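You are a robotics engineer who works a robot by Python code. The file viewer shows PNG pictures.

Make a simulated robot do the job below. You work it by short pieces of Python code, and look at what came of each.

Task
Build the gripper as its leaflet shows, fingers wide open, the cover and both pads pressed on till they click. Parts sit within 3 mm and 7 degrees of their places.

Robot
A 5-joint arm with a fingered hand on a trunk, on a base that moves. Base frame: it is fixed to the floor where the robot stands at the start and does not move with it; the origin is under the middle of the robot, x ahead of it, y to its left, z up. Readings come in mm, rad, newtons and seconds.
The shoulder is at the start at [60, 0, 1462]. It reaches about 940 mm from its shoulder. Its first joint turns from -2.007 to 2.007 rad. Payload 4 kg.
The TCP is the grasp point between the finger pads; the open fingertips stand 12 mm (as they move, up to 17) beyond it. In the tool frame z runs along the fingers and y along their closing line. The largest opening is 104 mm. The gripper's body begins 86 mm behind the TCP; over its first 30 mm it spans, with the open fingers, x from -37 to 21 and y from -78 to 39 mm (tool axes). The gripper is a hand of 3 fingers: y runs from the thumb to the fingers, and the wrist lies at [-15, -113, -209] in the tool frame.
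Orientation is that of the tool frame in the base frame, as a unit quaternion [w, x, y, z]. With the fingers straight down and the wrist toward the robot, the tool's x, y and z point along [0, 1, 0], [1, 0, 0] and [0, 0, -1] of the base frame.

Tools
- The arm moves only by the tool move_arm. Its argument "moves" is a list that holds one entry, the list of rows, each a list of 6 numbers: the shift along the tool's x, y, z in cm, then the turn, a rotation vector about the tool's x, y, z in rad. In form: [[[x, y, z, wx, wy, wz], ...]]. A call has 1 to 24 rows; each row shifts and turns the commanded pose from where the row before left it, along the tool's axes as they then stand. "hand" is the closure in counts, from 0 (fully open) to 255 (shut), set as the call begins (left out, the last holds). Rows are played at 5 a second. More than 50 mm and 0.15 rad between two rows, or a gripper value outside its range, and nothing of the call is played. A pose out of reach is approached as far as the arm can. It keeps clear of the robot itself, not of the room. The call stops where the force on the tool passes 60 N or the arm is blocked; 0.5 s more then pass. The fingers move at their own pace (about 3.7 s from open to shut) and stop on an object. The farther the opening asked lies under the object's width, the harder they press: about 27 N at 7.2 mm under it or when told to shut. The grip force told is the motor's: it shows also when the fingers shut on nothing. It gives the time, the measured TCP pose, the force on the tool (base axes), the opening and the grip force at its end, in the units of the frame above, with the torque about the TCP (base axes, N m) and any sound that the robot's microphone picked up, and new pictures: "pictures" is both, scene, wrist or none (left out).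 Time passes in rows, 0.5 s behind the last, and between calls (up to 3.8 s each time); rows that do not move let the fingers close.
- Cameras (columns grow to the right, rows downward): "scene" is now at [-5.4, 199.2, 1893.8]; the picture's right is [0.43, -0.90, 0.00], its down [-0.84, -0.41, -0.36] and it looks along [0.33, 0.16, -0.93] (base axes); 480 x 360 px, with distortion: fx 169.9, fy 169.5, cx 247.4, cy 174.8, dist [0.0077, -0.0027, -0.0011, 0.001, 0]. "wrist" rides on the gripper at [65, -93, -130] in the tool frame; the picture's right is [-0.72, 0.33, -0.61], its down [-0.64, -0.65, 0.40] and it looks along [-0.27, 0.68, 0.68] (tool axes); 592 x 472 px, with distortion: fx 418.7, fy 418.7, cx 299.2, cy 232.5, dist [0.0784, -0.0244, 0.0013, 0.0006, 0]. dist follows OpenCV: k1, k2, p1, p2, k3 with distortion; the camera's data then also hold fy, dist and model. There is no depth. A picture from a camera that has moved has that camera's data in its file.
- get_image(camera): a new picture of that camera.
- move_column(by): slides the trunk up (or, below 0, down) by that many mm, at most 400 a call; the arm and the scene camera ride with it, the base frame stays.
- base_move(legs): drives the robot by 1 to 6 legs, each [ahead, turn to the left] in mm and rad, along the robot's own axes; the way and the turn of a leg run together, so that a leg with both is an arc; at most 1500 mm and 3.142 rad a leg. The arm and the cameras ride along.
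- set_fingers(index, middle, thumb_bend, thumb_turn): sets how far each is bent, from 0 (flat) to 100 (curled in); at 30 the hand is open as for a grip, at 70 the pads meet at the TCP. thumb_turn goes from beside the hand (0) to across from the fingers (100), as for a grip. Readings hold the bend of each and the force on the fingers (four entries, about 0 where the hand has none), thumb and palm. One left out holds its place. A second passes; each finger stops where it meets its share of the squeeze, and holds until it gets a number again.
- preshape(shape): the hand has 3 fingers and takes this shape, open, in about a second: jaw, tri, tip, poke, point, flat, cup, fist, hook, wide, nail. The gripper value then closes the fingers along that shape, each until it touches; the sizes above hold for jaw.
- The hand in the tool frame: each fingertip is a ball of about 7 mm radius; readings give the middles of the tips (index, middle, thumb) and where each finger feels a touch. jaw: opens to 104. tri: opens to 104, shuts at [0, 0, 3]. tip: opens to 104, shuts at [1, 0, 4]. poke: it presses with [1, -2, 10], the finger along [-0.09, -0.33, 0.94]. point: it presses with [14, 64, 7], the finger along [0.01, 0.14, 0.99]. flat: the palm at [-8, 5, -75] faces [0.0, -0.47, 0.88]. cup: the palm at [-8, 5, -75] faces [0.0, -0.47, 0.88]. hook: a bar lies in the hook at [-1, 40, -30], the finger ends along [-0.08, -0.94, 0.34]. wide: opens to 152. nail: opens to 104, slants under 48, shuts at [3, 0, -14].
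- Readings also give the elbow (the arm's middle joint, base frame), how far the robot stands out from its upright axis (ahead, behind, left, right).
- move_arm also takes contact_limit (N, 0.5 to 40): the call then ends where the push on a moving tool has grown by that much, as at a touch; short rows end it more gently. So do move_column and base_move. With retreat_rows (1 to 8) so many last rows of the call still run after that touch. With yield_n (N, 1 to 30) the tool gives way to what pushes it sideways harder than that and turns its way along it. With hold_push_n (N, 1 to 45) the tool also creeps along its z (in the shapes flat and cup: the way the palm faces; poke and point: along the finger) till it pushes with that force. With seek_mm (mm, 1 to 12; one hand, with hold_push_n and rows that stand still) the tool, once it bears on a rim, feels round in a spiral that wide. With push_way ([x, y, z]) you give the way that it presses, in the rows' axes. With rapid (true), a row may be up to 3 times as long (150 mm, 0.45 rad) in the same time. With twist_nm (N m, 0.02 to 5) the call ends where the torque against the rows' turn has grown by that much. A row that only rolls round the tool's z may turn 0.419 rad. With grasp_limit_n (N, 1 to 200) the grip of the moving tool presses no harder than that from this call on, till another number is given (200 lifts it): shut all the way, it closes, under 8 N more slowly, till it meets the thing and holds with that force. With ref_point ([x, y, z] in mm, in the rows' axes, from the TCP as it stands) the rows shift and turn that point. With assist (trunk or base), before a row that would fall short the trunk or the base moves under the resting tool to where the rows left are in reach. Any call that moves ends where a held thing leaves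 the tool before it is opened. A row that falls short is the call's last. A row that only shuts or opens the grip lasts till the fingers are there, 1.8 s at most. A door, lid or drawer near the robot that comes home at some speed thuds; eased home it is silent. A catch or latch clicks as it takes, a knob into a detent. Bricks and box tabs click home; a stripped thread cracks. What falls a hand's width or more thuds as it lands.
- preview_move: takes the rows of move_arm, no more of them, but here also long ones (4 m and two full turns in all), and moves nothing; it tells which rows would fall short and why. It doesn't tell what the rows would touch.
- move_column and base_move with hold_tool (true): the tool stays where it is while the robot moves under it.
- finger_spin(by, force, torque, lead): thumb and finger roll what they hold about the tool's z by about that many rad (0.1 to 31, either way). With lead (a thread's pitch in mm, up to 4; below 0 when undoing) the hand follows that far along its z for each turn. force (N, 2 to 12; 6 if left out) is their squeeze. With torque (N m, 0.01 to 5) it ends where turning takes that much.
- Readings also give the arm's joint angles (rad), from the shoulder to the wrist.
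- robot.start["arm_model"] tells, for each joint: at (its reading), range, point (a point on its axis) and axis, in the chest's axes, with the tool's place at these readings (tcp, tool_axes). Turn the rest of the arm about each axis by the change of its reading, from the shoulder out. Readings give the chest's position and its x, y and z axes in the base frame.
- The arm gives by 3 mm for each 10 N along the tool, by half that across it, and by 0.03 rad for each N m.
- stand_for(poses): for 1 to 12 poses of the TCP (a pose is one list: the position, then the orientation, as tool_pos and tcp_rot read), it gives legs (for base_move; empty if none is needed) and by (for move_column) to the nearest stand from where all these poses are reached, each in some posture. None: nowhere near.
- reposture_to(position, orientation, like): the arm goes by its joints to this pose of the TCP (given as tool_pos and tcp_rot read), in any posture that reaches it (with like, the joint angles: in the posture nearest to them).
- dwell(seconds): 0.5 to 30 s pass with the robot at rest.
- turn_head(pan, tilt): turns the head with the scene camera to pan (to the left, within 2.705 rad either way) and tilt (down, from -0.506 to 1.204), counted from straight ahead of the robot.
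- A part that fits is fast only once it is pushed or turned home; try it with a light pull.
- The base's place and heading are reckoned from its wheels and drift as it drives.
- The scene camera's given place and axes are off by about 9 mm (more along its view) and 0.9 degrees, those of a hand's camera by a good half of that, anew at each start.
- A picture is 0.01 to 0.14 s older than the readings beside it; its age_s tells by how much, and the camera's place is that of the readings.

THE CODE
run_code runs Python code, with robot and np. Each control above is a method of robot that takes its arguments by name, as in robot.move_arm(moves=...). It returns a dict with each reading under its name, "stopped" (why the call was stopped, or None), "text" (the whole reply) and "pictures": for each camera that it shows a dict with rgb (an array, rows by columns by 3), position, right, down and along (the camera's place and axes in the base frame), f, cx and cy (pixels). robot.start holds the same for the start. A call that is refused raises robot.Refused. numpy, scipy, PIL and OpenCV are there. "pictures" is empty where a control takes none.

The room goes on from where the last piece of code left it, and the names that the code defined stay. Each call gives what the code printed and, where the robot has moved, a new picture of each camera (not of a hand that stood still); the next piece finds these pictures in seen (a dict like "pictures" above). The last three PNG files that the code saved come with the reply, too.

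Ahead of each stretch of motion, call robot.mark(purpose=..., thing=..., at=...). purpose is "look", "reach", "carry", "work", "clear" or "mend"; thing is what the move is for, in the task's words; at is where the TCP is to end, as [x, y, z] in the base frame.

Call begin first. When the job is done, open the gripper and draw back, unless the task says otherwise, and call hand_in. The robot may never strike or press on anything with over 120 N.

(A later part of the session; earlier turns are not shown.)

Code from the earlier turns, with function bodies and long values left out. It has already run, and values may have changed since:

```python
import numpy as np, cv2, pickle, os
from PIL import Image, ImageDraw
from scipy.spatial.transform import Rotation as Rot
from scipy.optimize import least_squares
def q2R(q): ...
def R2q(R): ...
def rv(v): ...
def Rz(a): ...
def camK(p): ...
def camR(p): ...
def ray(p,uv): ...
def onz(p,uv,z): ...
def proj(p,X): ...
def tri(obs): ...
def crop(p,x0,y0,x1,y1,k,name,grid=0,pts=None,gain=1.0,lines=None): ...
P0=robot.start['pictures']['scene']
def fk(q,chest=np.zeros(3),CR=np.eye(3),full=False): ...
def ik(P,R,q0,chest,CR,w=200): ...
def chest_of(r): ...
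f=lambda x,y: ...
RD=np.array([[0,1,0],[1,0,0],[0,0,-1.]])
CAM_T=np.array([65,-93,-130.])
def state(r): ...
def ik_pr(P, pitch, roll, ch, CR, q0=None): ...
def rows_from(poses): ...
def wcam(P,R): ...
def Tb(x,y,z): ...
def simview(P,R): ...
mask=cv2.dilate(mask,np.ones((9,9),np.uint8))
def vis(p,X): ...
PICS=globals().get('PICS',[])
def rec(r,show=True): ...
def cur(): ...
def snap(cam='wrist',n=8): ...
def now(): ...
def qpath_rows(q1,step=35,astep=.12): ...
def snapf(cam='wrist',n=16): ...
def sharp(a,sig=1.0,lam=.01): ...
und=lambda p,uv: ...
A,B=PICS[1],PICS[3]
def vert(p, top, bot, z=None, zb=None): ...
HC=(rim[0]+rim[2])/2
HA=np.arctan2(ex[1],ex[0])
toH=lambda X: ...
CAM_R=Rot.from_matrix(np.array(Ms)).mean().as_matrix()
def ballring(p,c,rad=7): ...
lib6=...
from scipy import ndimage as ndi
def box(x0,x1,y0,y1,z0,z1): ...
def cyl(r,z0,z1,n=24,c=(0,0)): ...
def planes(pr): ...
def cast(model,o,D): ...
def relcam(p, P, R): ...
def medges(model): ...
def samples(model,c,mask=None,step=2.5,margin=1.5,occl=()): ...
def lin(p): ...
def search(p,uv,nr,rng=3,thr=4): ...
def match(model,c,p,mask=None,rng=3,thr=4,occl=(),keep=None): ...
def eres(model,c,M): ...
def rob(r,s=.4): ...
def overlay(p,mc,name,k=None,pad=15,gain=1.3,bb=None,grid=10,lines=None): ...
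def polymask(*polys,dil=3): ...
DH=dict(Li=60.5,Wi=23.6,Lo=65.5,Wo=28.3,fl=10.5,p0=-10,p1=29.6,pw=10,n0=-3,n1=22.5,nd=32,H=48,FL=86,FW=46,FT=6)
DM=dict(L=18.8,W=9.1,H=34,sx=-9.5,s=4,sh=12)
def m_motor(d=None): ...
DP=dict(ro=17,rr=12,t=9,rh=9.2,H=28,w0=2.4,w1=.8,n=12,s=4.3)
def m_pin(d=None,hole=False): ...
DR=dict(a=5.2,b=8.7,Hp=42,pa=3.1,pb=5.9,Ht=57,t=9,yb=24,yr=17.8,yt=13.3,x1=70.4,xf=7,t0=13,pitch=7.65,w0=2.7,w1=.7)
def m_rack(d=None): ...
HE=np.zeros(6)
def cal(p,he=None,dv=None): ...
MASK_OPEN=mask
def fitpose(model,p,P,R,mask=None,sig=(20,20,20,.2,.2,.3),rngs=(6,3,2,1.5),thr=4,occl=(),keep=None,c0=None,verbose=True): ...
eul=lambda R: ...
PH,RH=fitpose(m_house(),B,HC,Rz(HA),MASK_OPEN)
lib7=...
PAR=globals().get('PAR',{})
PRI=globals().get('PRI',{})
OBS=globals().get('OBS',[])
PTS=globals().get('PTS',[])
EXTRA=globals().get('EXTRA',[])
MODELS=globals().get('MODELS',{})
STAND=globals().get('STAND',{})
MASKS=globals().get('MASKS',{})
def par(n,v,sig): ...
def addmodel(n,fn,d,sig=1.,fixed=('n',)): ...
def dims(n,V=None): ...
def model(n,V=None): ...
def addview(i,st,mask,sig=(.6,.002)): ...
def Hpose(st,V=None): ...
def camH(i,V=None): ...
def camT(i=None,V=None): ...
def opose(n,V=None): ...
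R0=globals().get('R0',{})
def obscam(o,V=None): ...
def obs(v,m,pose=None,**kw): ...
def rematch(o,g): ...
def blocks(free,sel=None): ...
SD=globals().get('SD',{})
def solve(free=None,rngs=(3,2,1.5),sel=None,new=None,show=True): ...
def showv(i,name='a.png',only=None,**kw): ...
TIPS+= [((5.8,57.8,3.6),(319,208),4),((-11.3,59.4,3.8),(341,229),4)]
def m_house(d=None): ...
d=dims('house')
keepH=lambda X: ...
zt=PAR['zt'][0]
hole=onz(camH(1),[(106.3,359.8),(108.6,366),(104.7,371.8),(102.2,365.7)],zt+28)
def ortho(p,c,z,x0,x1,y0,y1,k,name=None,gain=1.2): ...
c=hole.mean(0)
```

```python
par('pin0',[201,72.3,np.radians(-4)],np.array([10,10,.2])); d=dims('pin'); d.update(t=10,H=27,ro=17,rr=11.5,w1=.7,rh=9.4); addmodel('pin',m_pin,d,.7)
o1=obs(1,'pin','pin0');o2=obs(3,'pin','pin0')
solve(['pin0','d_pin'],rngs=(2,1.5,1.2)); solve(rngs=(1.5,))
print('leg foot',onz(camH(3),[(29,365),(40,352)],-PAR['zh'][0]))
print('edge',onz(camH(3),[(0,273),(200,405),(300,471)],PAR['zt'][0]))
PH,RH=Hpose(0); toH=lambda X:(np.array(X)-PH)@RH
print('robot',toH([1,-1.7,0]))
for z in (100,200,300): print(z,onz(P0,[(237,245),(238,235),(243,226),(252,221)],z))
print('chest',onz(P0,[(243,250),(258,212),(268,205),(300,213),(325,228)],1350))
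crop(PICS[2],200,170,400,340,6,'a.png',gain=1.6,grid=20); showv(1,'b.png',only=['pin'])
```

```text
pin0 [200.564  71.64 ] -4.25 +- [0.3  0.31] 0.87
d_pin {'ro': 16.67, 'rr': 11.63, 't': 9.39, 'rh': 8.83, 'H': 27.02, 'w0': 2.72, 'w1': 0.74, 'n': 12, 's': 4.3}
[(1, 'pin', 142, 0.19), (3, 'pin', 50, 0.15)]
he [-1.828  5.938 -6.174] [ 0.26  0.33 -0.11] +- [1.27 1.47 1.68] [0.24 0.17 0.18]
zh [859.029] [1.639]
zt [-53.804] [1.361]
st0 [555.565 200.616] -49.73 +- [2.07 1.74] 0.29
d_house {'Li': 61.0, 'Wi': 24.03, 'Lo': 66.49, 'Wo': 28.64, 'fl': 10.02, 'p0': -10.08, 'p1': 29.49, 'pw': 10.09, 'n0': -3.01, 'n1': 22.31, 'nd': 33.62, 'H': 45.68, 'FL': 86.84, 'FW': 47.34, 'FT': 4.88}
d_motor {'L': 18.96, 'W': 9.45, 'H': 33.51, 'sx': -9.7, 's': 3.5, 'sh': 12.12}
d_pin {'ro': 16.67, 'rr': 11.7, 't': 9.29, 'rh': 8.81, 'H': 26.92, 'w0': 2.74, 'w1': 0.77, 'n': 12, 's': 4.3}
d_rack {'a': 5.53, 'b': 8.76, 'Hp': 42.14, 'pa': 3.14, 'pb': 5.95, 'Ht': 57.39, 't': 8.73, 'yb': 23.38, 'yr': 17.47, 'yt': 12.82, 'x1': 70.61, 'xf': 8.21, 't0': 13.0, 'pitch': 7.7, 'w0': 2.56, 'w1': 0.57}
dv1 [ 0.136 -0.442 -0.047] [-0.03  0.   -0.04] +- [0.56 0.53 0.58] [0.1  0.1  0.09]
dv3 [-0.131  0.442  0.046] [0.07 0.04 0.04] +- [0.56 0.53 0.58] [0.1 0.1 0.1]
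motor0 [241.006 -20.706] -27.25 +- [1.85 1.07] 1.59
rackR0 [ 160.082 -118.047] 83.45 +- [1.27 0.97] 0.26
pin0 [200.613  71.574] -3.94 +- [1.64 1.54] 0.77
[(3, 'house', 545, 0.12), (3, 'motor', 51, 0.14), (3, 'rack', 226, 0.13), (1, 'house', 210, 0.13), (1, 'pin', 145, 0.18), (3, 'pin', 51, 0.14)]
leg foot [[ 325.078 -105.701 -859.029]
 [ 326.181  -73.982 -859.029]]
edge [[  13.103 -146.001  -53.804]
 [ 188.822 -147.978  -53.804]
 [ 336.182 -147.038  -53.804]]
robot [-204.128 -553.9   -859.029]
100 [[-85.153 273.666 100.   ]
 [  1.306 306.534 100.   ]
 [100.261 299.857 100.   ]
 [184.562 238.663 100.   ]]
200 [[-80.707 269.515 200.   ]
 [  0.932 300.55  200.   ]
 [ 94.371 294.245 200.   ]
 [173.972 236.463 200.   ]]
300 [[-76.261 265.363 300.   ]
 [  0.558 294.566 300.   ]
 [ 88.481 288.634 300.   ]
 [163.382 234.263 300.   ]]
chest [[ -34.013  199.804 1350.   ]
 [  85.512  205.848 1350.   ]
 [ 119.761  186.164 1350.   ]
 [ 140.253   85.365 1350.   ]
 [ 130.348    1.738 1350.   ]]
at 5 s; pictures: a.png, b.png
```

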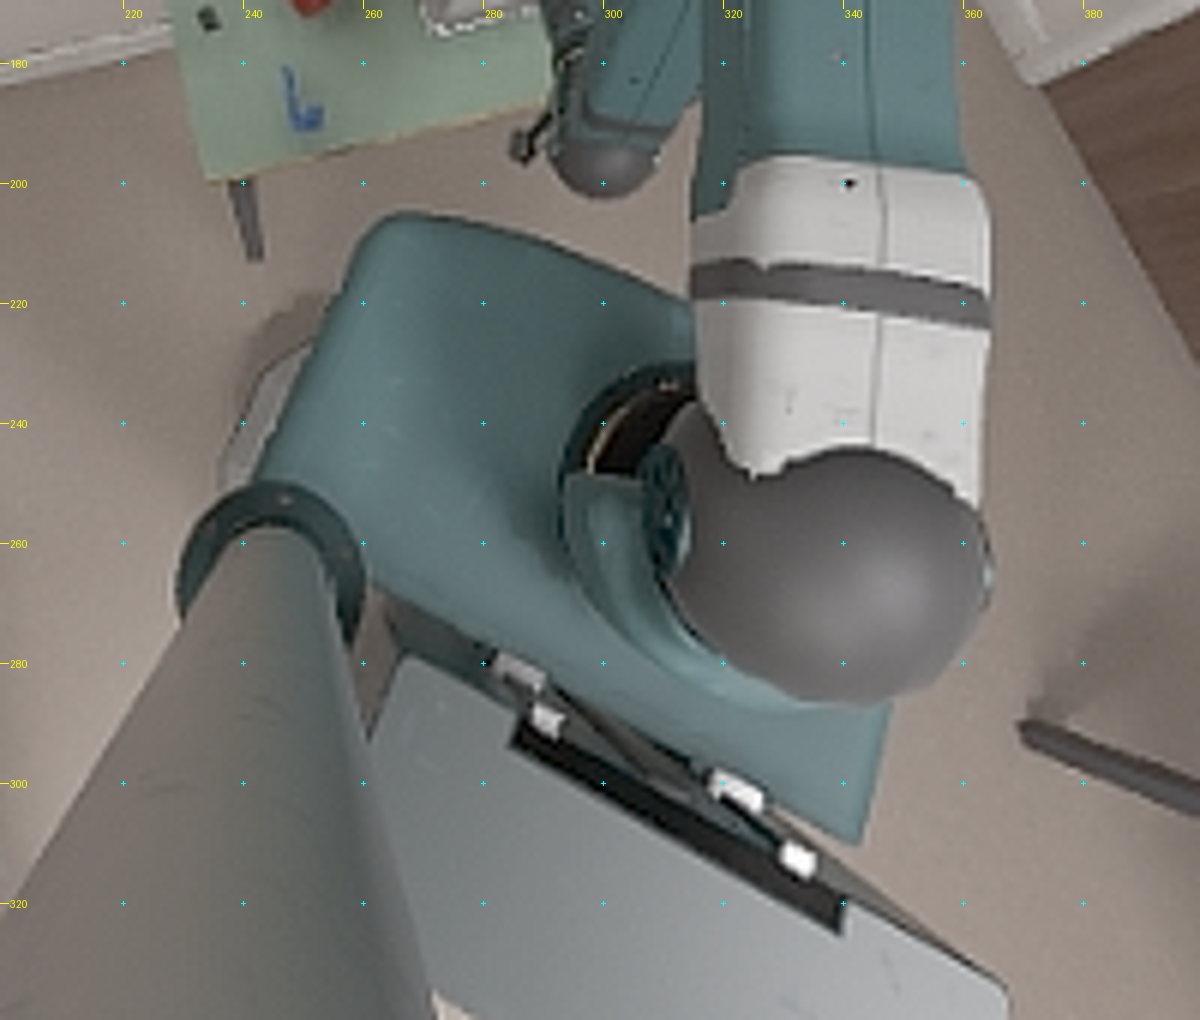

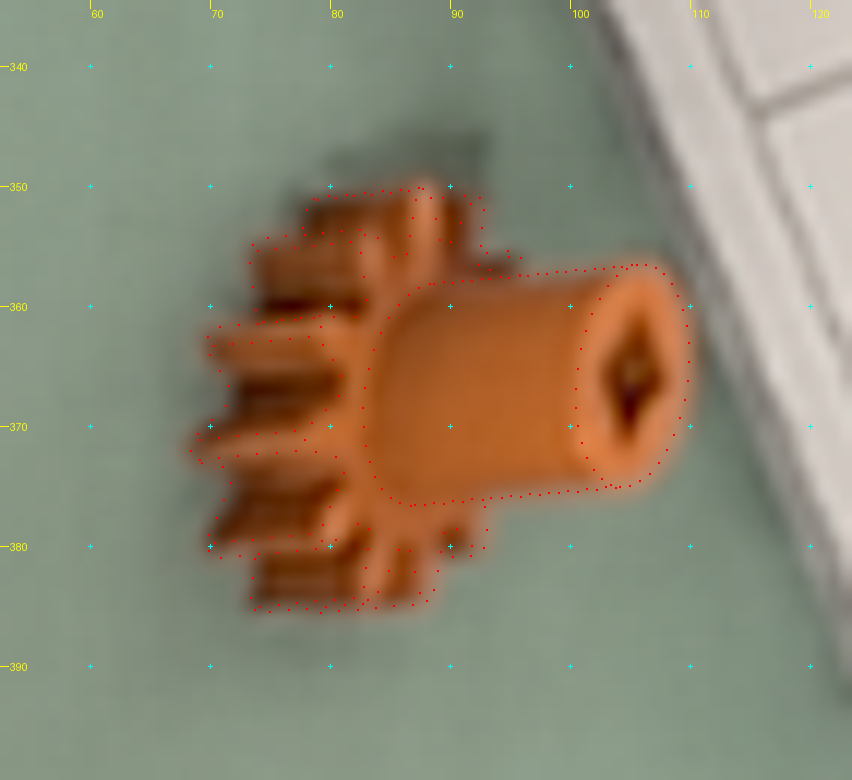

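```python
PH,RH=Hpose(0)
mot=PH+RH@np.array([241,-20.7,-54+25])
robot.mark(purpose='reach',thing='motor',at=mot.round().tolist())
r=rec(robot.base_move(legs=[[199,-0.866]])); print(r['text'])
if not r['stopped']:
    r=rec(robot.move_column(by=-290,hold_tool=True)); print(r['text'])
print(toH([*cur()['robot x, y, heading'][:2],0]),np.degrees(cur()['robot x, y, heading'][2]-PAR['st0'][2]))
```

```text
pic 4 scene
{'stopped': None, 't': 7.5, 'tool_pos': [542.9, -422.1, 987.2], 'tcp_rot': [0.04, 0.784, 0.599, -0.155], 'ft_force': [-0.2, -0.7, -0.9], 'wrist_torque': [0.0, 0.02, 0.0], 'grip_width': 103.9, 'grasp_force': 0.1, 'bend': [30.0, 30.0, 30.0, 97.0], 'finger forces': [0.0, 0.0, 0.1, 0.1, 0.0, 0.0], 'fingertips': [[5.8, 57.8, 3.6], [-11.3, 59.4, 3.8], [-0.1, -58.8, 2.0]], 'joint angles': [-0.148, 1.169, 0.0, 2.023, 0.0, -0.641, -0.55], 'robot x, y, heading': [173.7, -79.9, -0.869], 'chest position': [173.4, -80.6, 1460.7]}
t: 7.5
tool_pos: [542.9, -422.1, 987.2]
tcp_rot: [0.04, 0.784, 0.599, -0.155]
ft_force: [-0.2, -0.7, -0.9]
wrist_torque: [0.0, 0.02, 0.0]
grip_width: 103.9
grasp_force: 0.1
shape: jaw
bend: [30.0, 30.0, 30.0, 97.0]
finger forces: [0.0, 0.0, 0.1, 0.1, 0.0, 0.0]
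fingertips: [[5.8, 57.8, 3.6], [-11.3, 59.4, 3.8], [-0.1, -58.8, 2.0]]
joint angles: [-0.148, 1.169, 0.0, 2.023, 0.0, -0.641, -0.55]
elbow: [454.8, -341.6, 1561.1]
trunk travel left (down, up): [-975.0, 15.0]
robot x, y, heading: [173.7, -79.9, -0.869]
stands out: [574.0, 286.0, 326.0, 326.0]
chest position: [173.4, -80.6, 1460.7]
chest axes: [[0.6472, -0.7624, -0.0005], [0.7624, 0.6472, 0.0001], [0.0003, -0.0005, 1.0]]
head pan, tilt: [0.45, 1.201]
{'stopped': None, 't': 10.2, 'tool_pos': [543.1, -421.6, 989.5], 'tcp_rot': [0.04, 0.784, 0.599, -0.155], 'ft_force': [-0.5, -1.1, 0.3], 'wrist_torque': [0.02, 0.0, -0.01], 'grip_width': 103.9, 'grasp_force': 0.0, 'bend': [30.0, 30.0, 30.0, 97.0], 'finger forces': [0.0, 0.0, 0.0, 0.0, 0.0, 0.1], 'fingertips': [[5.8, 57.8, 3.6], [-11.3, 59.4, 3.8], [-0.1, -58.8, 2.0]], 'joint angles': [-0.148, 1.147, 0.0, 2.039, 0.0, -0.634, -0.55], 'robot x, y, heading': [173.7, -79.9, -0.869], 'chest position': [171.9, -77.6, 1456.8]}
extra {'out of reach, approached as far as the arm can': 'row 1'}
t: 10.2
tool_pos: [543.1, -421.6, 989.5]
tcp_rot: [0.04, 0.784, 0.599, -0.155]
ft_force: [-0.5, -1.1, 0.3]
wrist_torque: [0.02, 0.0, -0.01]
grip_width: 103.9
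grasp_force: 0.0
shape: jaw
bend: [30.0, 30.0, 30.0, 97.0]
finger forces: [0.0, 0.0, 0.0, 0.0, 0.0, 0.1]
fingertips: [[5.8, 57.8, 3.6], [-11.3, 59.4, 3.8], [-0.1, -58.8, 2.0]]
joint angles: [-0.148, 1.147, 0.0, 2.039, 0.0, -0.634, -0.55]
elbow: [458.1, -339.0, 1560.6]
out of reach, approached as far as the arm can: row 1
trunk travel left (down, up): [-969.0, 21.0]
robot x, y, heading: [173.7, -79.9, -0.869]
stands out: [573.0, 286.0, 326.0, 326.0]
chest position: [171.9, -77.6, 1456.8]
chest axes: [[0.6472, -0.7624, 0.0], [0.7624, 0.6472, -0.0001], [0.0001, 0.0, 1.0]]
head pan, tilt: [0.45, 1.201]
[ -32.825 -472.686 -859.029] -0.06322426247003621
at 10 s; pictures: scene, wrist
```

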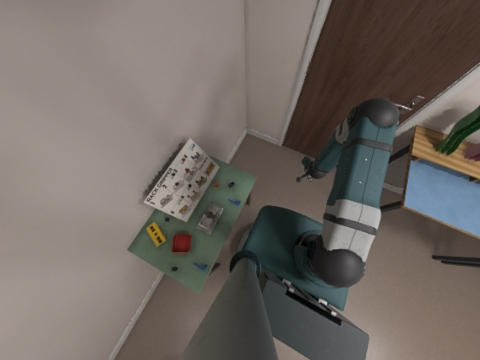

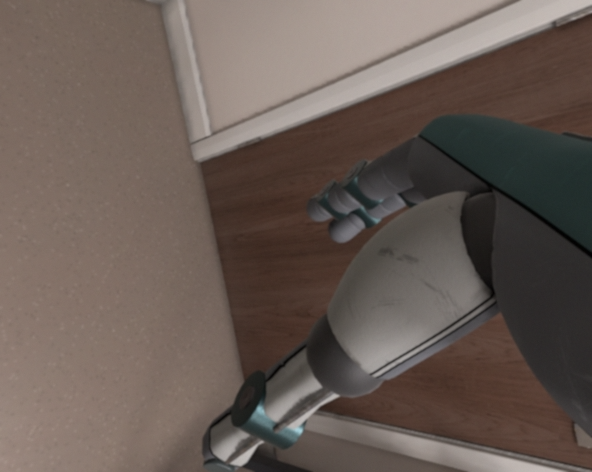

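```python
lib8=r'''
PDOWN=2.4957
def line_rows(way,step=35,astep=.12,P=None):
    # way: list of (position in base, pitch, roll[, step]); straight legs that stay on the arm's five joints
    P0_,R,q,ch,CR=now(); P=P0_ if P is None else P; Pf,Rf=fk(q,ch,CR); off=Pf-P
    a=np.r_[P,q[1:4].sum(),q[4]]; poses=[(Pf,Rf)]
    for w in way:
        b=np.r_[w[0],a[3] if w[1] is None else w[1],a[4] if w[2] is None else w[2]]; st=w[3] if len(w)>3 else step
        for n in range(max(1,int(np.ceil(np.linalg.norm(b[:3]-a[:3])/st-1e-6))),60):
            ps=[]
            for t in np.linspace(0,1,n+1)[1:]:
                c=a+(b-a)*t; qq,ok=ik_pr(c[:3]+off,c[3],c[4],ch,CR); assert ok,('out of reach',c,qq); ps.append(fk(qq,ch,CR))
            if np.linalg.norm(np.array(rows_from(poses[-1:]+ps))[:,3:],axis=1).max()<=astep: break
        poses+=ps; a=b
    line_rows.q=qq; line_rows.end=(poses[-1][0]-off,poses[-1][1])
    return rows_from(poses)
ST=globals().get('ST',0)
def H2B(X,st=None):
    P,R=Hpose(ST if st is None else st); return P+R@np.array(X,float)
def B2H(X,st=None):
    P,R=Hpose(ST if st is None else st); return (np.array(X,float)-P)@R
def newstand(sig=(15,15,.03)):
    global ST
    ST+=1; par('st%d'%ST,PAR['st%d'%(ST-1)],np.array(sig)); return ST
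def toolcam(p):
    R=camR(p)@CAM_R.T; return p['position']-R@CAM_T,R
def mv(rows,**kw):
    pv=robot.preview_move(moves=[rows])
    if 'every row is in reach' not in pv['text']: print('PREVIEW',pv['text']); raise RuntimeError('not in reach')
    return rec(robot.move_arm(moves=[rows],**kw))
def save():
    pickle.dump(dict(PICS=[{k:v for k,v in p.items() if k not in('lin','fl')} for p in PICS],PAR=PAR,PRI=PRI,STAND=STAND),open('state.pkl','wb'))
'''
open('lib8.py','w').write(lib8); exec(lib8)
newstand()
P,R,q,ch,CR=now()
print(robot.preview_move(moves=[[[0]*6]])['text'],(P+np.array(cur()['fingertips'])@R.T))
print(P,fk(q,ch,CR)[0],toolcam(seen['wrist'])[0])
rows=line_rows([(H2B([241,-20.7,45]),PDOWN,0)]); print(len(rows),line_rows.q,robot.preview_move(moves=[rows])['text'])
```

```text
every row is in reach
fingertips at the last pose, as now bent (base frame): [[599.0, -434.0, 977.0], [596.0, -450.0, 981.0], [487.0, -406.0, 994.0]] [[ 598.807 -433.214  977.281]
 [ 596.297 -449.573  981.875]
 [ 486.679 -405.812  994.869]]
[ 543.1 -421.6  989.5] [ 541.752 -421.836  989.596] [ 543.519 -421.087  988.597]
14 [-1.095  1.431  1.69  -0.625  0.   ] every row is in reach
fingertips at the last pose, as now bent (base frame): [[750.0, 22.0, 900.0], [755.0, 6.0, 899.0], [637.0, -10.0, 901.0]]
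at 10 s; pictures: scene, wrist
```

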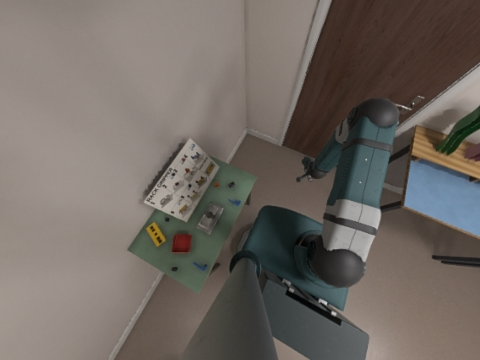

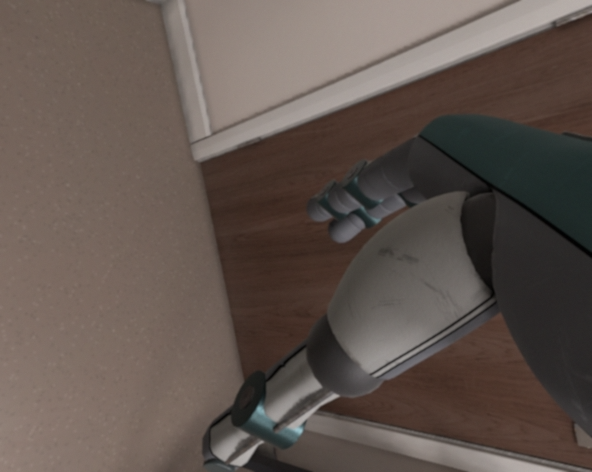

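```python
r=rec(robot.preshape(shape='tip'))
rows=line_rows([(H2B([241,-20.7,40]),PDOWN,0)])
r=mv(rows,hand=125)
p=snapf(); crop(p,0,0,592,472,2,'a.png',grid=40,gain=1.3)
print(B2H(r['tool_pos']),B2H(toolcam(p)[0]))
```

```text
{'stopped': None, 't': 11.1, 'tool_pos': [543.1, -421.6, 989.5], 'tcp_rot': [0.04, 0.784, 0.599, -0.155], 'ft_force': [0.1, 0.6, -0.3], 'wrist_torque': [0.01, -0.01, 0.01], 'grip_width': 98.5, 'grasp_force': 0.1, 'bend': [31.0, 90.0, 30.0, 97.0], 'finger forces': [0.0, 0.0, 0.1, 0.0, 0.0, 0.0], 'fingertips': [[1.3, 58.5, 2.5], [-9.2, -3.3, -43.1], [-0.1, -58.8, 2.0]], 'joint angles': [-0.148, 1.147, 0.0, 2.039, 0.0, -0.635, -0.55], 'robot x, y, heading': [173.7, -79.9, -0.869], 'chest position': [171.9, -77.6, 1456.8]}
{'stopped': None, 't': 14.4, 'tool_pos': [694.2, 2.5, 899.0], 'tcp_rot': [0.0, 0.623, 0.783, -0.001], 'ft_force': [0.4, -0.1, 0.2], 'wrist_torque': [-0.01, 0.01, 0.02], 'grip_width': 51.4, 'grasp_force': 0.1, 'bend': [49.0, 93.0, 50.0, 100.0], 'finger forces': [0.1, 0.1, 0.0, 0.0, 0.0, 0.0], 'fingertips': [[0.2, 34.1, 3.6], [-8.9, -4.4, -47.3], [0.0, -33.9, 2.5]], 'joint angles': [-1.093, 1.445, 0.0, 1.676, 0.0, -0.621, 0.0], 'robot x, y, heading': [173.7, -79.9, -0.869], 'chest position': [171.9, -77.5, 1456.9]}
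extra {"joints allow a turn about the tool's z of": [0.0, 0.0]}
snap 5 wrist
[240.775 -22.294  39.971] [240.483 -22.66   39.48 ]
at 14 s; pictures: scene, wrist, a.png
```

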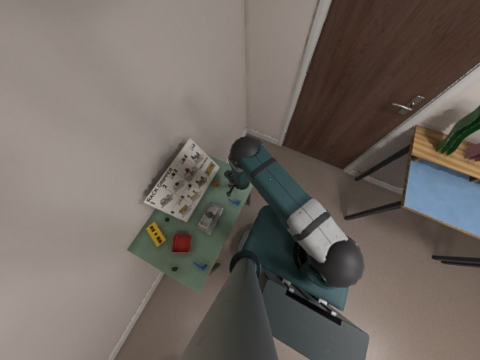

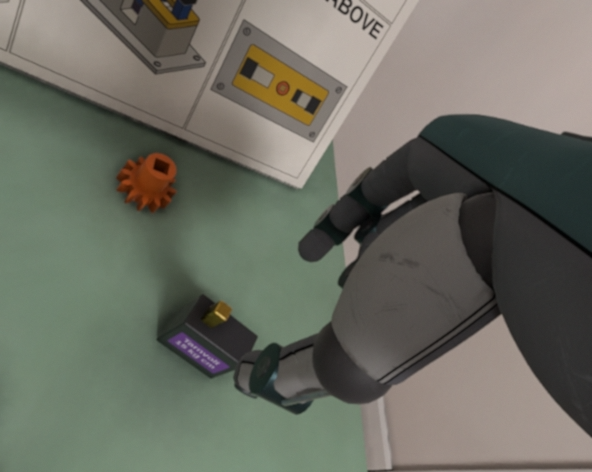

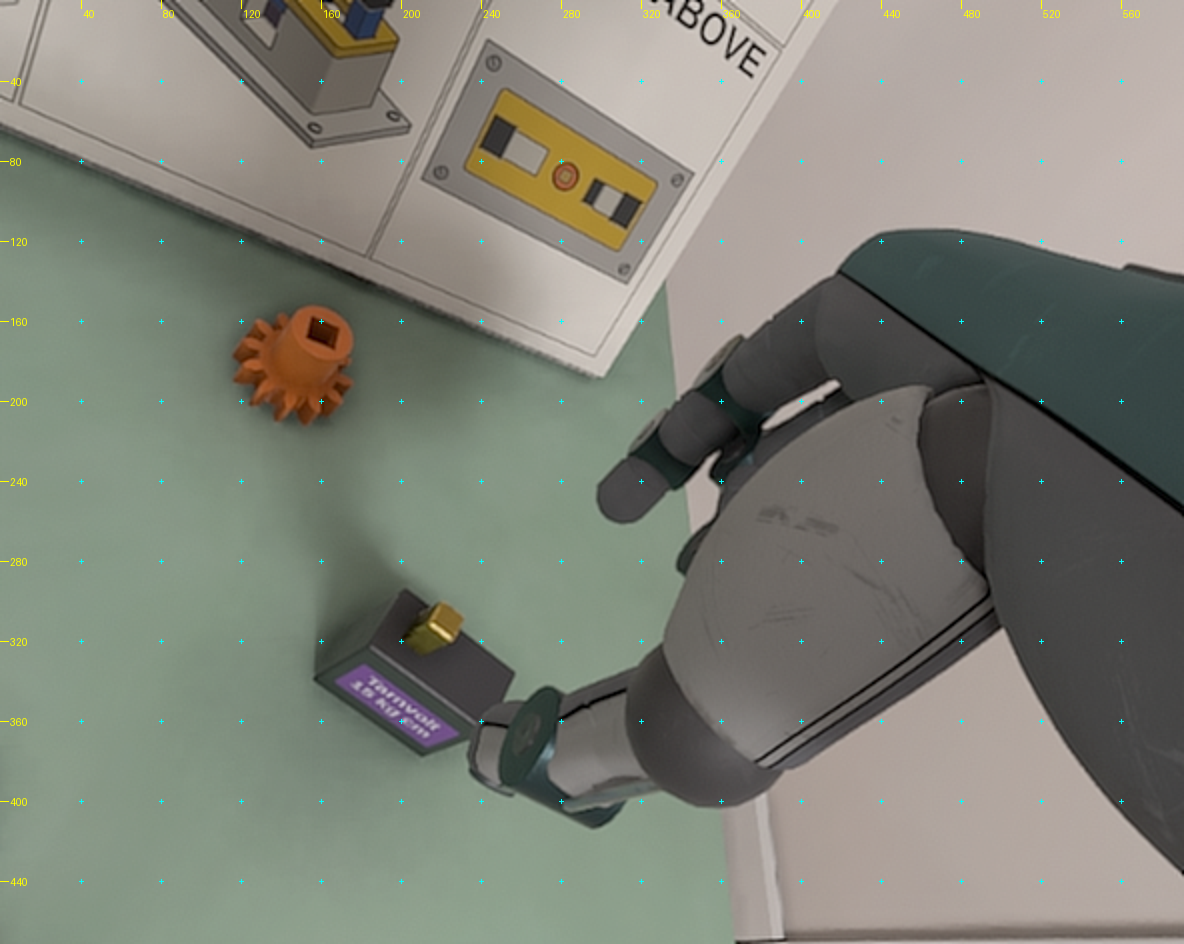

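```python
HANDBODY=[(592,135),(445,112),(415,135),(380,160),(352,180),(340,280),(331,320),(313,345),(312,375),(335,400),(375,404),(393,385),(498,315),(540,400),(592,445)]
M5=polymask(HANDBODY,[(365,165),(315,215),(297,245),(310,262),(345,245),(400,200)],[(315,340),(270,342),(240,355),(233,385),(300,414),(330,395)])
addview(5,1,M5)
def m_motor(d=None):
    d=d or DM; s=d['s']; sq=np.array([(-s,-s),(s,-s),(s,s),(-s,s)])@Rz(d['sa']/10)[:2,:2].T+[d['sx'],0]
    return [box(-d['L'],d['L'],-d['W'],d['W'],0,d['H']),(sq,d['H'],d['H']+d['sh'])]
d=dims('motor');d['sa']=0;addmodel('motor',m_motor,d,np.array([.7,.7,1,.7,.7,2,5]))
c=camH(5);zt=PAR['zt'][0]
a=onz(c,[(161,165.5)],zt+27)[0]; print(a,PAR['pin0'])
mm=onz(c,[(156,338.5),(211,377)],zt); print(mm,np.degrees(np.arctan2(*(mm[1]-mm[0])[[1,0]])))
PAR['st1'][:2]+= (Rz(PAR['st1'][2])@np.r_[a[:2]-PAR['pin0'][:2],0])[:2]
obs(5,'pin','pin0');obs(5,'motor','motor0')
solve(['st1'],rngs=(4,2))
c=camH(5)
Image.fromarray(np.hstack([ortho(PICS[5],c,zt+33.5,215,265,-45,5,12),ortho(PICS[5],c,zt+47,215,265,-45,5,12),ortho(PICS[5],c,zt+27,175,225,47,97,12)])).save('b.png')
showv(5,'a.png',only=['motor'],gain=1.6)
crop(PICS[5],200,10,355,150,7,'c.png')
```

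```text
[198.921  71.756 -26.804] [200.613  71.574  -0.069]
[[218.796 -18.862 -53.804]
 [252.739 -36.038 -53.804]] -26.840689263191436
st1 [553.893 200.248] -49.18 +- [0.2  0.22] 0.07
[(5, 'pin', 164, 0.32), (5, 'motor', 142, 0.18)]
at 14 s; pictures: b.png, a.png, c.png
```

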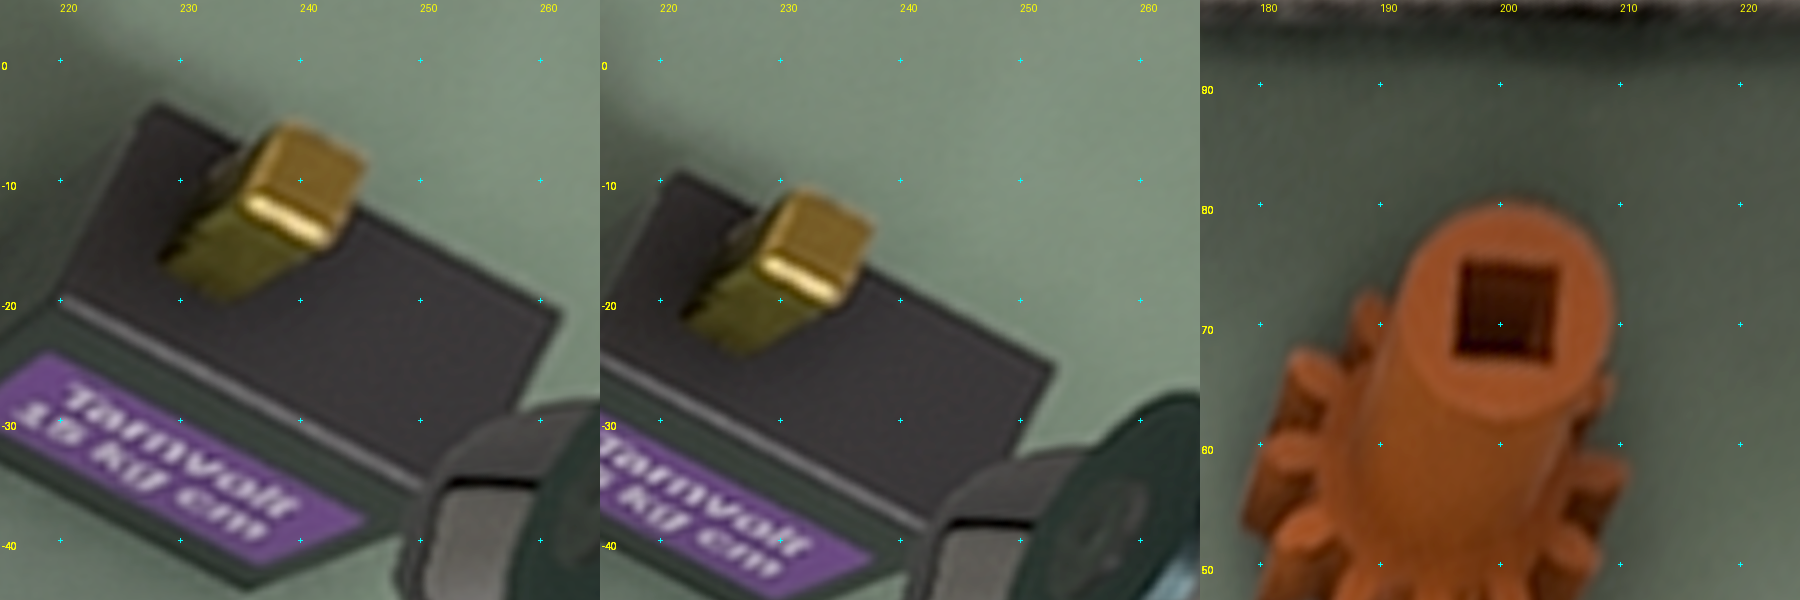

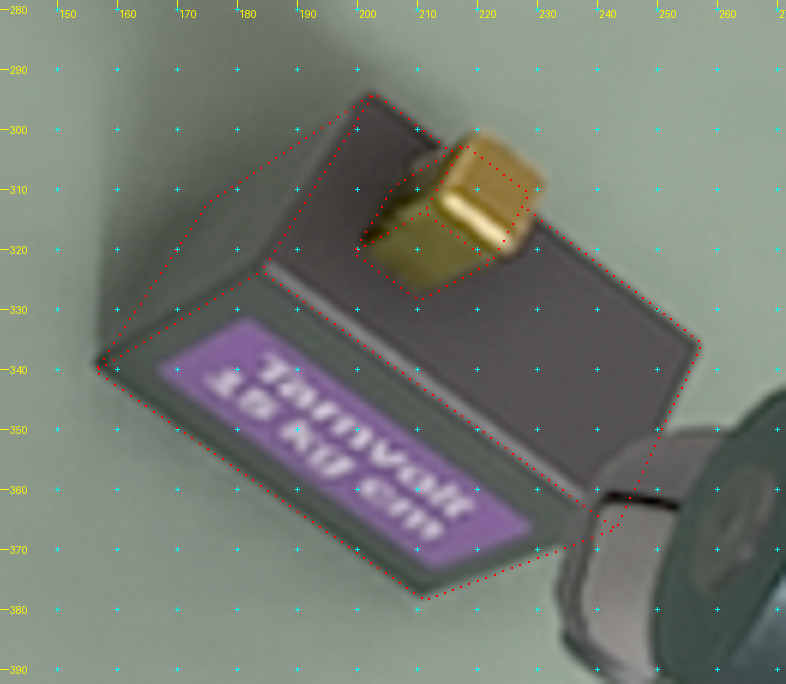

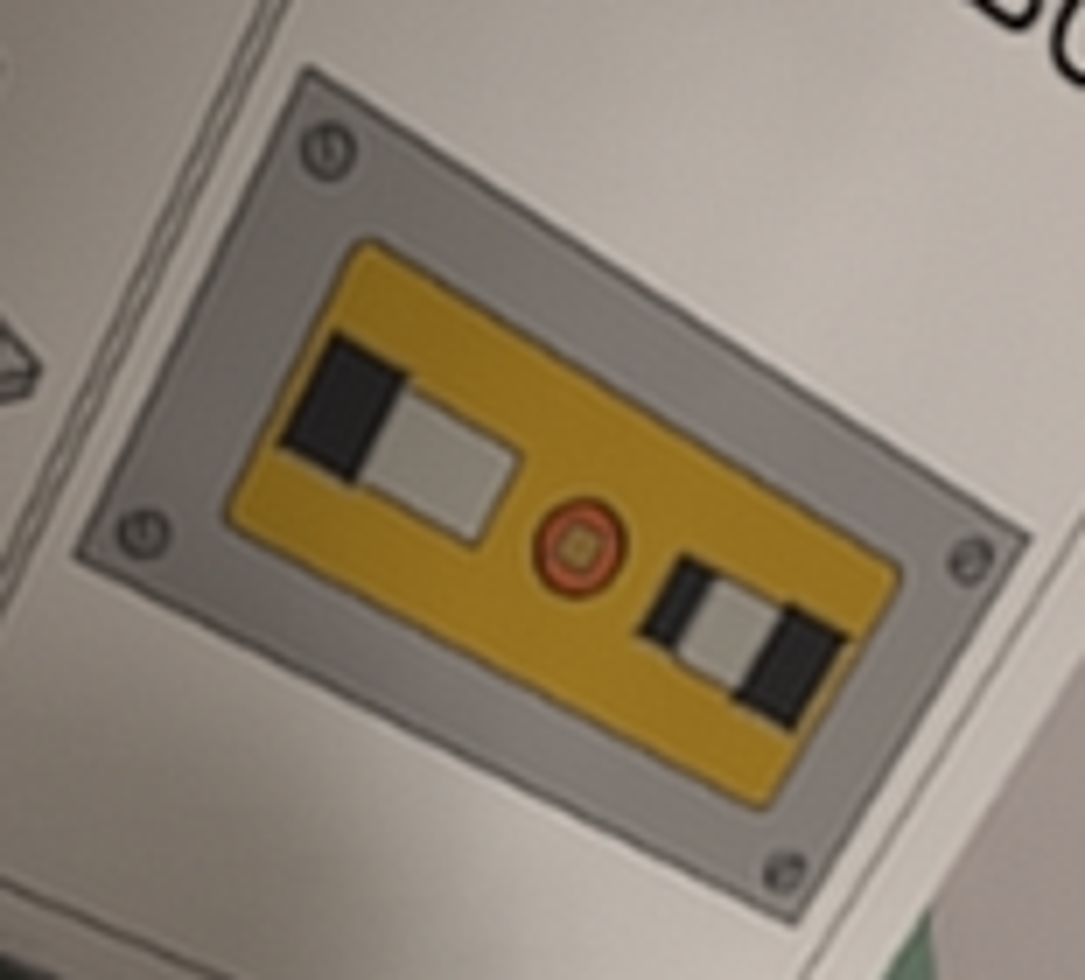

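```python
d=dims('motor');d['sa']=0;d['sh']=14;addmodel('motor',m_motor,d,.7,fixed=('sa',))
def fit_tip(p,X,uv0,rad=6.2,arc=(60,250)):
    # middle of the index tip's ball from its outline
    c=camT(); rp=418.7*rad/np.linalg.norm(np.array(X)-c['position']); uv=np.array(uv0,float); t=np.radians(np.linspace(*arc,30)); nr=np.c_[np.cos(t),np.sin(t)]
    for g in (4,2):
        m,ok,G=search(p,uv+rp*nr,nr,g,4); s=least_squares(lambda x:rob(np.linalg.norm(m[ok]-x[:2],axis=1)-x[2]),np.r_[uv,rp]); uv,rp=s.x[:2],s.x[2]
    print('tip',uv,'radius mm',rp*np.linalg.norm(np.array(X)-c['position'])/418.7,'pred',proj(c,X)[0]); return uv
uv=fit_tip(PICS[5],cur()['fingertips'][0],(311,247)); TIPS.append((cur()['fingertips'][0],uv,2))
PTS.append([(1,(138.5,404.5)),(5,(296.5,177))]); PTS.append([(1,(115.3,344)),(5,(184.5,128))]); PTS[4].append((5,(8.3,50.5)))
solve(rngs=(2,1.5,1.2))
for ob in PTS: print(tri([(camH(i),uv) for i,uv in ob]))
p=PICS[5]; g=lambda x,y:(200+x/7-.5,10+y/7-.5)
src=[g(306,66),g(1030,537),g(794,922),g(77,554)]; dst=np.array([(-87,47.5),(87,47.5),(87,-47.5),(-87,-47.5)],np.float32)
Hh=cv2.getPerspectiveTransform(und(p,src).astype(np.float32),dst)
for n,q_ in dict(padL=[(337,329),(410,372),(351,486),(277,446)],slotL=[(523,458),(474,549)],slotR=[(686,551),(637,633)],padR=[(790,601),(853,637),(792,733),(729,698)],edges=[(600,380),(500,668),(292,385),(838,685)],hub=[(580,548)]).items():
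    print(n,cv2.perspectiveTransform(und(p,[g(*x) for x in q_])[None],Hh)[0].round(1).tolist())
P,R=toolcam(p); print(B2H(P),eul(Hpose(1)[1].T@R@RD.T))
```

```text
tip [311.589 247.651] radius mm 6.705460760980699 pred [313.098 248.153]
he [-1.27   6.343 -6.622] [ 0.38  0.27 -0.09] +- [0.9  1.02 1.6 ] [0.21 0.15 0.18]
zh [859.024] [1.383]
zt [-54.434] [1.27]
st0 [555.281 200.789] -49.68 +- [1.94 1.24] 0.27
d_house {'Li': 61.06, 'Wi': 24.05, 'Lo': 66.56, 'Wo': 28.67, 'fl': 10.03, 'p0': -10.07, 'p1': 29.53, 'pw': 10.12, 'n0': -2.99, 'n1': 22.32, 'nd': 33.68, 'H': 45.68, 'FL': 86.84, 'FW': 47.34, 'FT': 4.88}
d_motor {'L': 18.98, 'W': 9.57, 'H': 33.55, 'sx': -9.54, 's': 3.38, 'sh': 14.46, 'sa': 0}
d_pin {'ro': 16.79, 'rr': 11.57, 't': 9.41, 'rh': 9.01, 'H': 26.96, 'w0': 2.4, 'w1': 0.82, 'n': 12, 's': 4.3}
d_rack {'a': 5.59, 'b': 8.75, 'Hp': 42.02, 'pa': 3.18, 'pb': 5.87, 'Ht': 57.38, 't': 8.72, 'yb': 23.49, 'yr': 17.52, 'yt': 12.91, 'x1': 70.64, 'xf': 8.13, 't0': 12.99, 'pitch': 7.72, 'w0': 2.6, 'w1': 0.58}
dv1 [ 0.142 -0.395 -0.071] [-0.02  0.02 -0.06] +- [0.55 0.53 0.58] [0.1  0.1  0.09]
dv3 [-0.14   0.397 -0.212] [0.03 0.08 0.06] +- [0.55 0.53 0.53] [0.1  0.09 0.1 ]
motor0 [241.434 -20.306] -27.72 +- [1.76 1.01] 0.36
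rackR0 [ 160.705 -117.883] 83.52 +- [1.16 0.91] 0.24
pin0 [201.271  72.279] -4.27 +- [1.56 1.42] 0.42
st1 [553.471 200.034] -49.0 +- [1.88 1.66] 0.34
dv5 [0.004 0.001 0.281] [ 0.05 -0.03  0.01] +- [0.6  0.6  0.54] [0.11 0.11 0.11]
[(3, 'house', 543, 0.07), (3, 'motor', 53, 0.18), (3, 'rack', 226, 0.09), (1, 'house', 211, 0.17), (1, 'pin', 142, 0.18), (3, 'pin', 50, 0.17), (5, 'pin', 162, 0.17), (5, 'motor', 143, 0.08)]
(array([61.01 , 23.994, -0.395]), [array([ 0., -0.]), array([-0.,  0.])])
(array([ 60.809, -23.924,  -0.025]), [array([ 0. , -0.1]), array([-0. ,  0.1])])
(array([-2.718, 29.908, -0.942]), [array([ 0., -0.]), array([-0.,  0.])])
(array([ 20.598, 126.346, -46.258]), [array([ 0.1, -0.1]), array([-0. ,  0.2])])
(array([119.147, 123.58 , -43.639]), [array([0. , 0.1]), array([-0.2,  0. ]), array([ 0.1, -0.4])])
(array([318.987, 125.623, -46.54 ]), [array([ 0., -0.]), array([0., 0.])])
(array([219.431, 124.723, -45.09 ]), [array([-0.1,  0.1]), array([-0. , -0.2])])
padL [[-62.1, 12.1], [-46.3, 12.2], [-46.5, -11.6], [-62.5, -11.8]]
slotL [[-18.9, 9.2], [-19.1, -10.5]]
slotR [[20.5, 9.8], [19.9, -9.1]]
padR [[46.2, 11.7], [63.1, 11.9], [62.3, -11.5], [45.3, -11.5]]
edges [[-12.6, 29.0], [-2.5, -28.6], [-65.0, -0.8], [65.9, 1.9]]
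hub [[0.2, -0.1]]
[241.111 -23.754  39.485] [62.023 -0.018 -0.071]
at 14 s; pictures: none, as the robot has not moved
```

```python
def where(p=None):
    r=cur(); P,R,q=state(r); RHs=Hpose(ST)[1]
    print('tool H',B2H(P),eul(RHs.T@R@RD.T),end='')
    if p is not None: P,R=toolcam(p); print(' | by cam',B2H(P),eul(RHs.T@R@RD.T),end='')
    print()
rows=line_rows([(H2B([241.6,-20.3,0]),PDOWN,0,20),(H2B([241.6,-20.3,-27]),PDOWN,0,10)],P=toolcam(PICS[5])[0])
r=mv(rows)
p=snapf(); where(p); crop(p,200,200,400,430,5,'a.png',grid=20,gain=1.5)
```

```text
{'stopped': None, 't': 15.8, 'tool_pos': [697.6, 4.1, 832.2], 'tcp_rot': [-0.001, 0.623, 0.783, 0.001], 'ft_force': [-0.4, -0.8, -1.2], 'wrist_torque': [0.0, -0.02, -0.01], 'grip_width': 51.4, 'grasp_force': 0.1, 'bend': [49.0, 93.0, 50.0, 100.0], 'finger forces': [0.1, 0.0, 0.0, 0.0, 0.0, 0.0], 'fingertips': [[0.2, 34.1, 3.6], [-8.9, -4.4, -47.3], [0.0, -33.9, 2.5]], 'joint angles': [-1.096, 1.642, 0.0, 1.454, 0.0, -0.6, 0.003], 'robot x, y, heading': [173.7, -79.9, -0.869], 'chest position': [172.0, -77.5, 1456.9]}
extra {"joints allow a turn about the tool's z of": [0.0, 0.0]}
snap 6 wrist
tool H [242.43  -19.776 -26.824] [61.983 -0.018  0.161] | by cam [241.078 -20.293 -27.145] [62.029  0.026  0.159]
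at 16 s; pictures: scene, wrist, a.png
```

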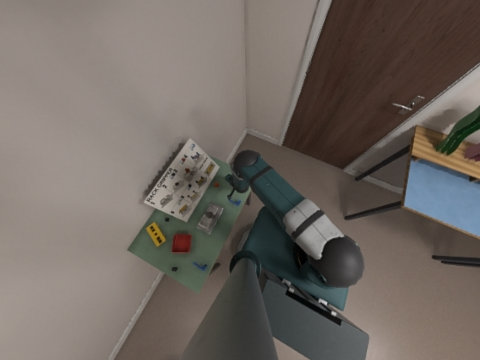

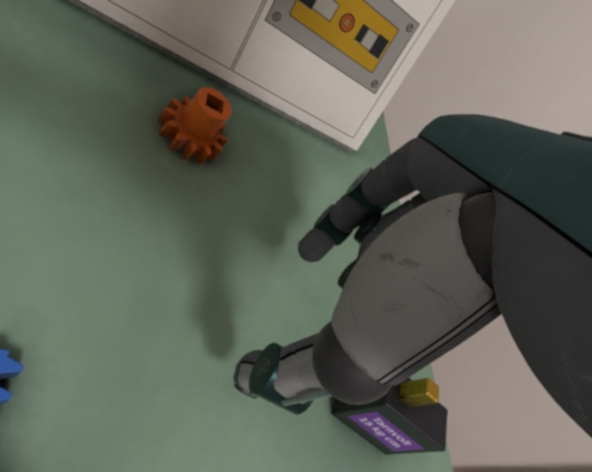

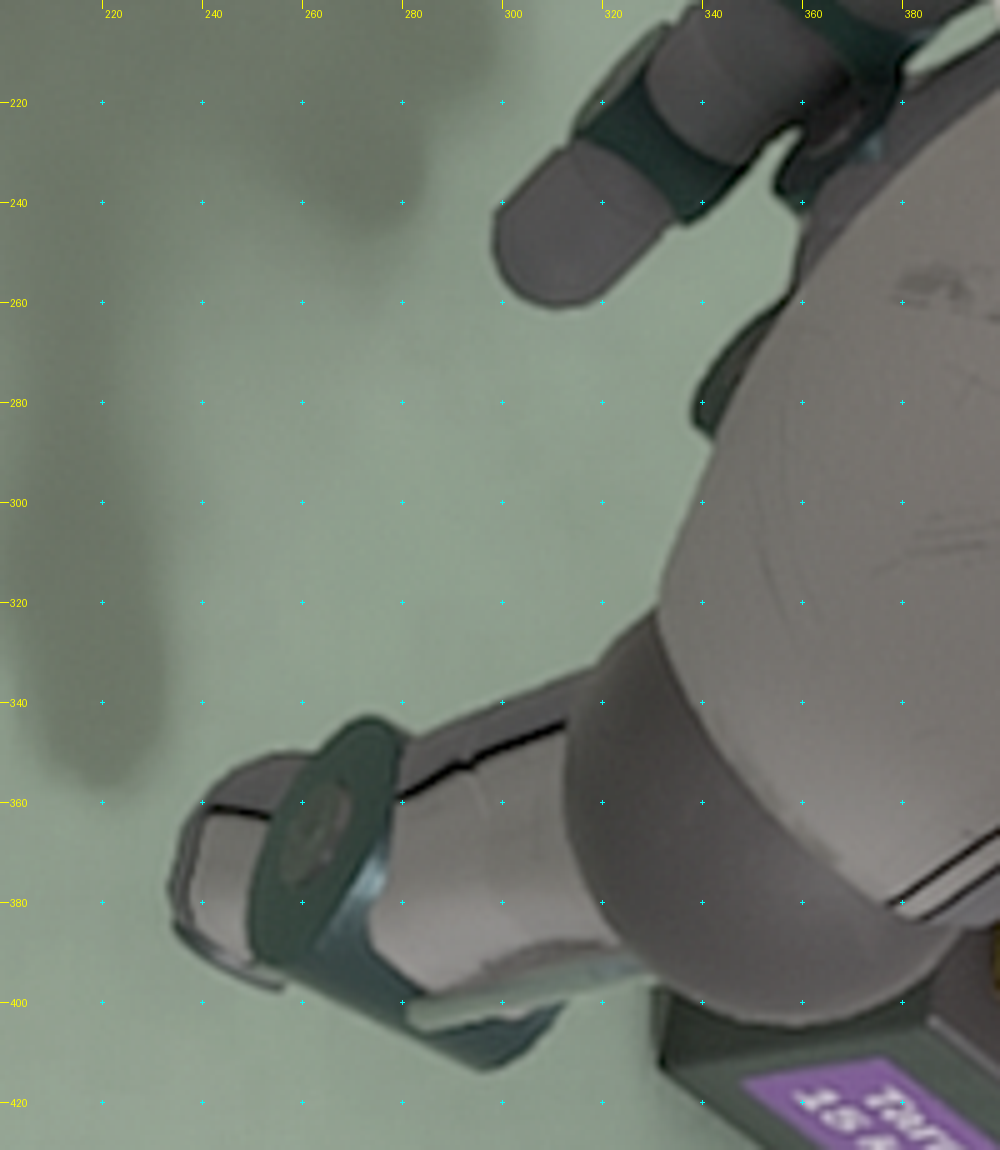

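```python
print(r['text'])
addview(6,1,M5); c=camH(6); zt=PAR['zt'][0]
print('pinion',onz(c,[(213.5,103)],zt+27),PAR['pin0'])
mm=onz(c,[(331.5,413),(390,454)],zt); print(mm,np.linalg.norm(mm[1]-mm[0]),np.degrees(np.arctan2(*(mm[1]-mm[0])[[1,0]])))
overlay(PICS[6],[(model('motor'),relcam(c,*opose('motor0'))),(model('pin'),relcam(c,*opose('pin0'))),(model('rack'),relcam(c,*opose('rackR0')))],'a.png',bb=(0,0,592,472),k=2,grid=40)
crop(PICS[6],320,365,460,465,8,'b.png',grid=10,gain=1.6)
ps=snapf('scene'); Image.fromarray(np.hstack([PICS[4]['rgb'][130:300,120:265],ps['rgb'][130:300,120:265]])).resize((290*6,170*6),Image.BICUBIC).save('c.png')
```

```text
t: 15.8
tool_pos: [697.6, 4.1, 832.2]
tcp_rot: [-0.001, 0.623, 0.783, 0.001]
ft_force: [-0.4, -0.8, -1.2]
wrist_torque: [0.0, -0.02, -0.01]
grip_width: 51.4
grasp_force: 0.1
shape: tip
bend: [49.0, 93.0, 50.0, 100.0]
finger forces: [0.1, 0.0, 0.0, 0.0, 0.0, 0.0]
fingertips: [[0.2, 34.1, 3.6], [-8.9, -4.4, -47.3], [0.0, -33.9, 2.5]]
joint angles: [-1.096, 1.642, 0.0, 1.454, 0.0, -0.6, 0.003]
elbow: [536.8, -49.6, 1394.7]
joints allow a turn about the tool's z of: [0.0, 0.0]
trunk travel left (down, up): [-969.0, 21.0]
robot x, y, heading: [173.7, -79.9, -0.869]
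stands out: [316.0, 286.0, 509.0, 326.0]
chest position: [172.0, -77.5, 1456.9]
chest axes: [[0.6472, -0.7624, -0.0001], [0.7624, 0.6472, -0.0002], [0.0002, 0.0001, 1.0]]
head pan, tilt: [0.45, 1.201]
pinion [[199.606  68.346 -27.434]] [201.271  72.279  -0.075]
[[282.06  -59.107 -54.434]
 [318.421 -76.126 -54.434]] 40.14647125429153 -25.08232048523059
snap 7 scene
at 16 s; pictures: a.png, b.png, c.png
```

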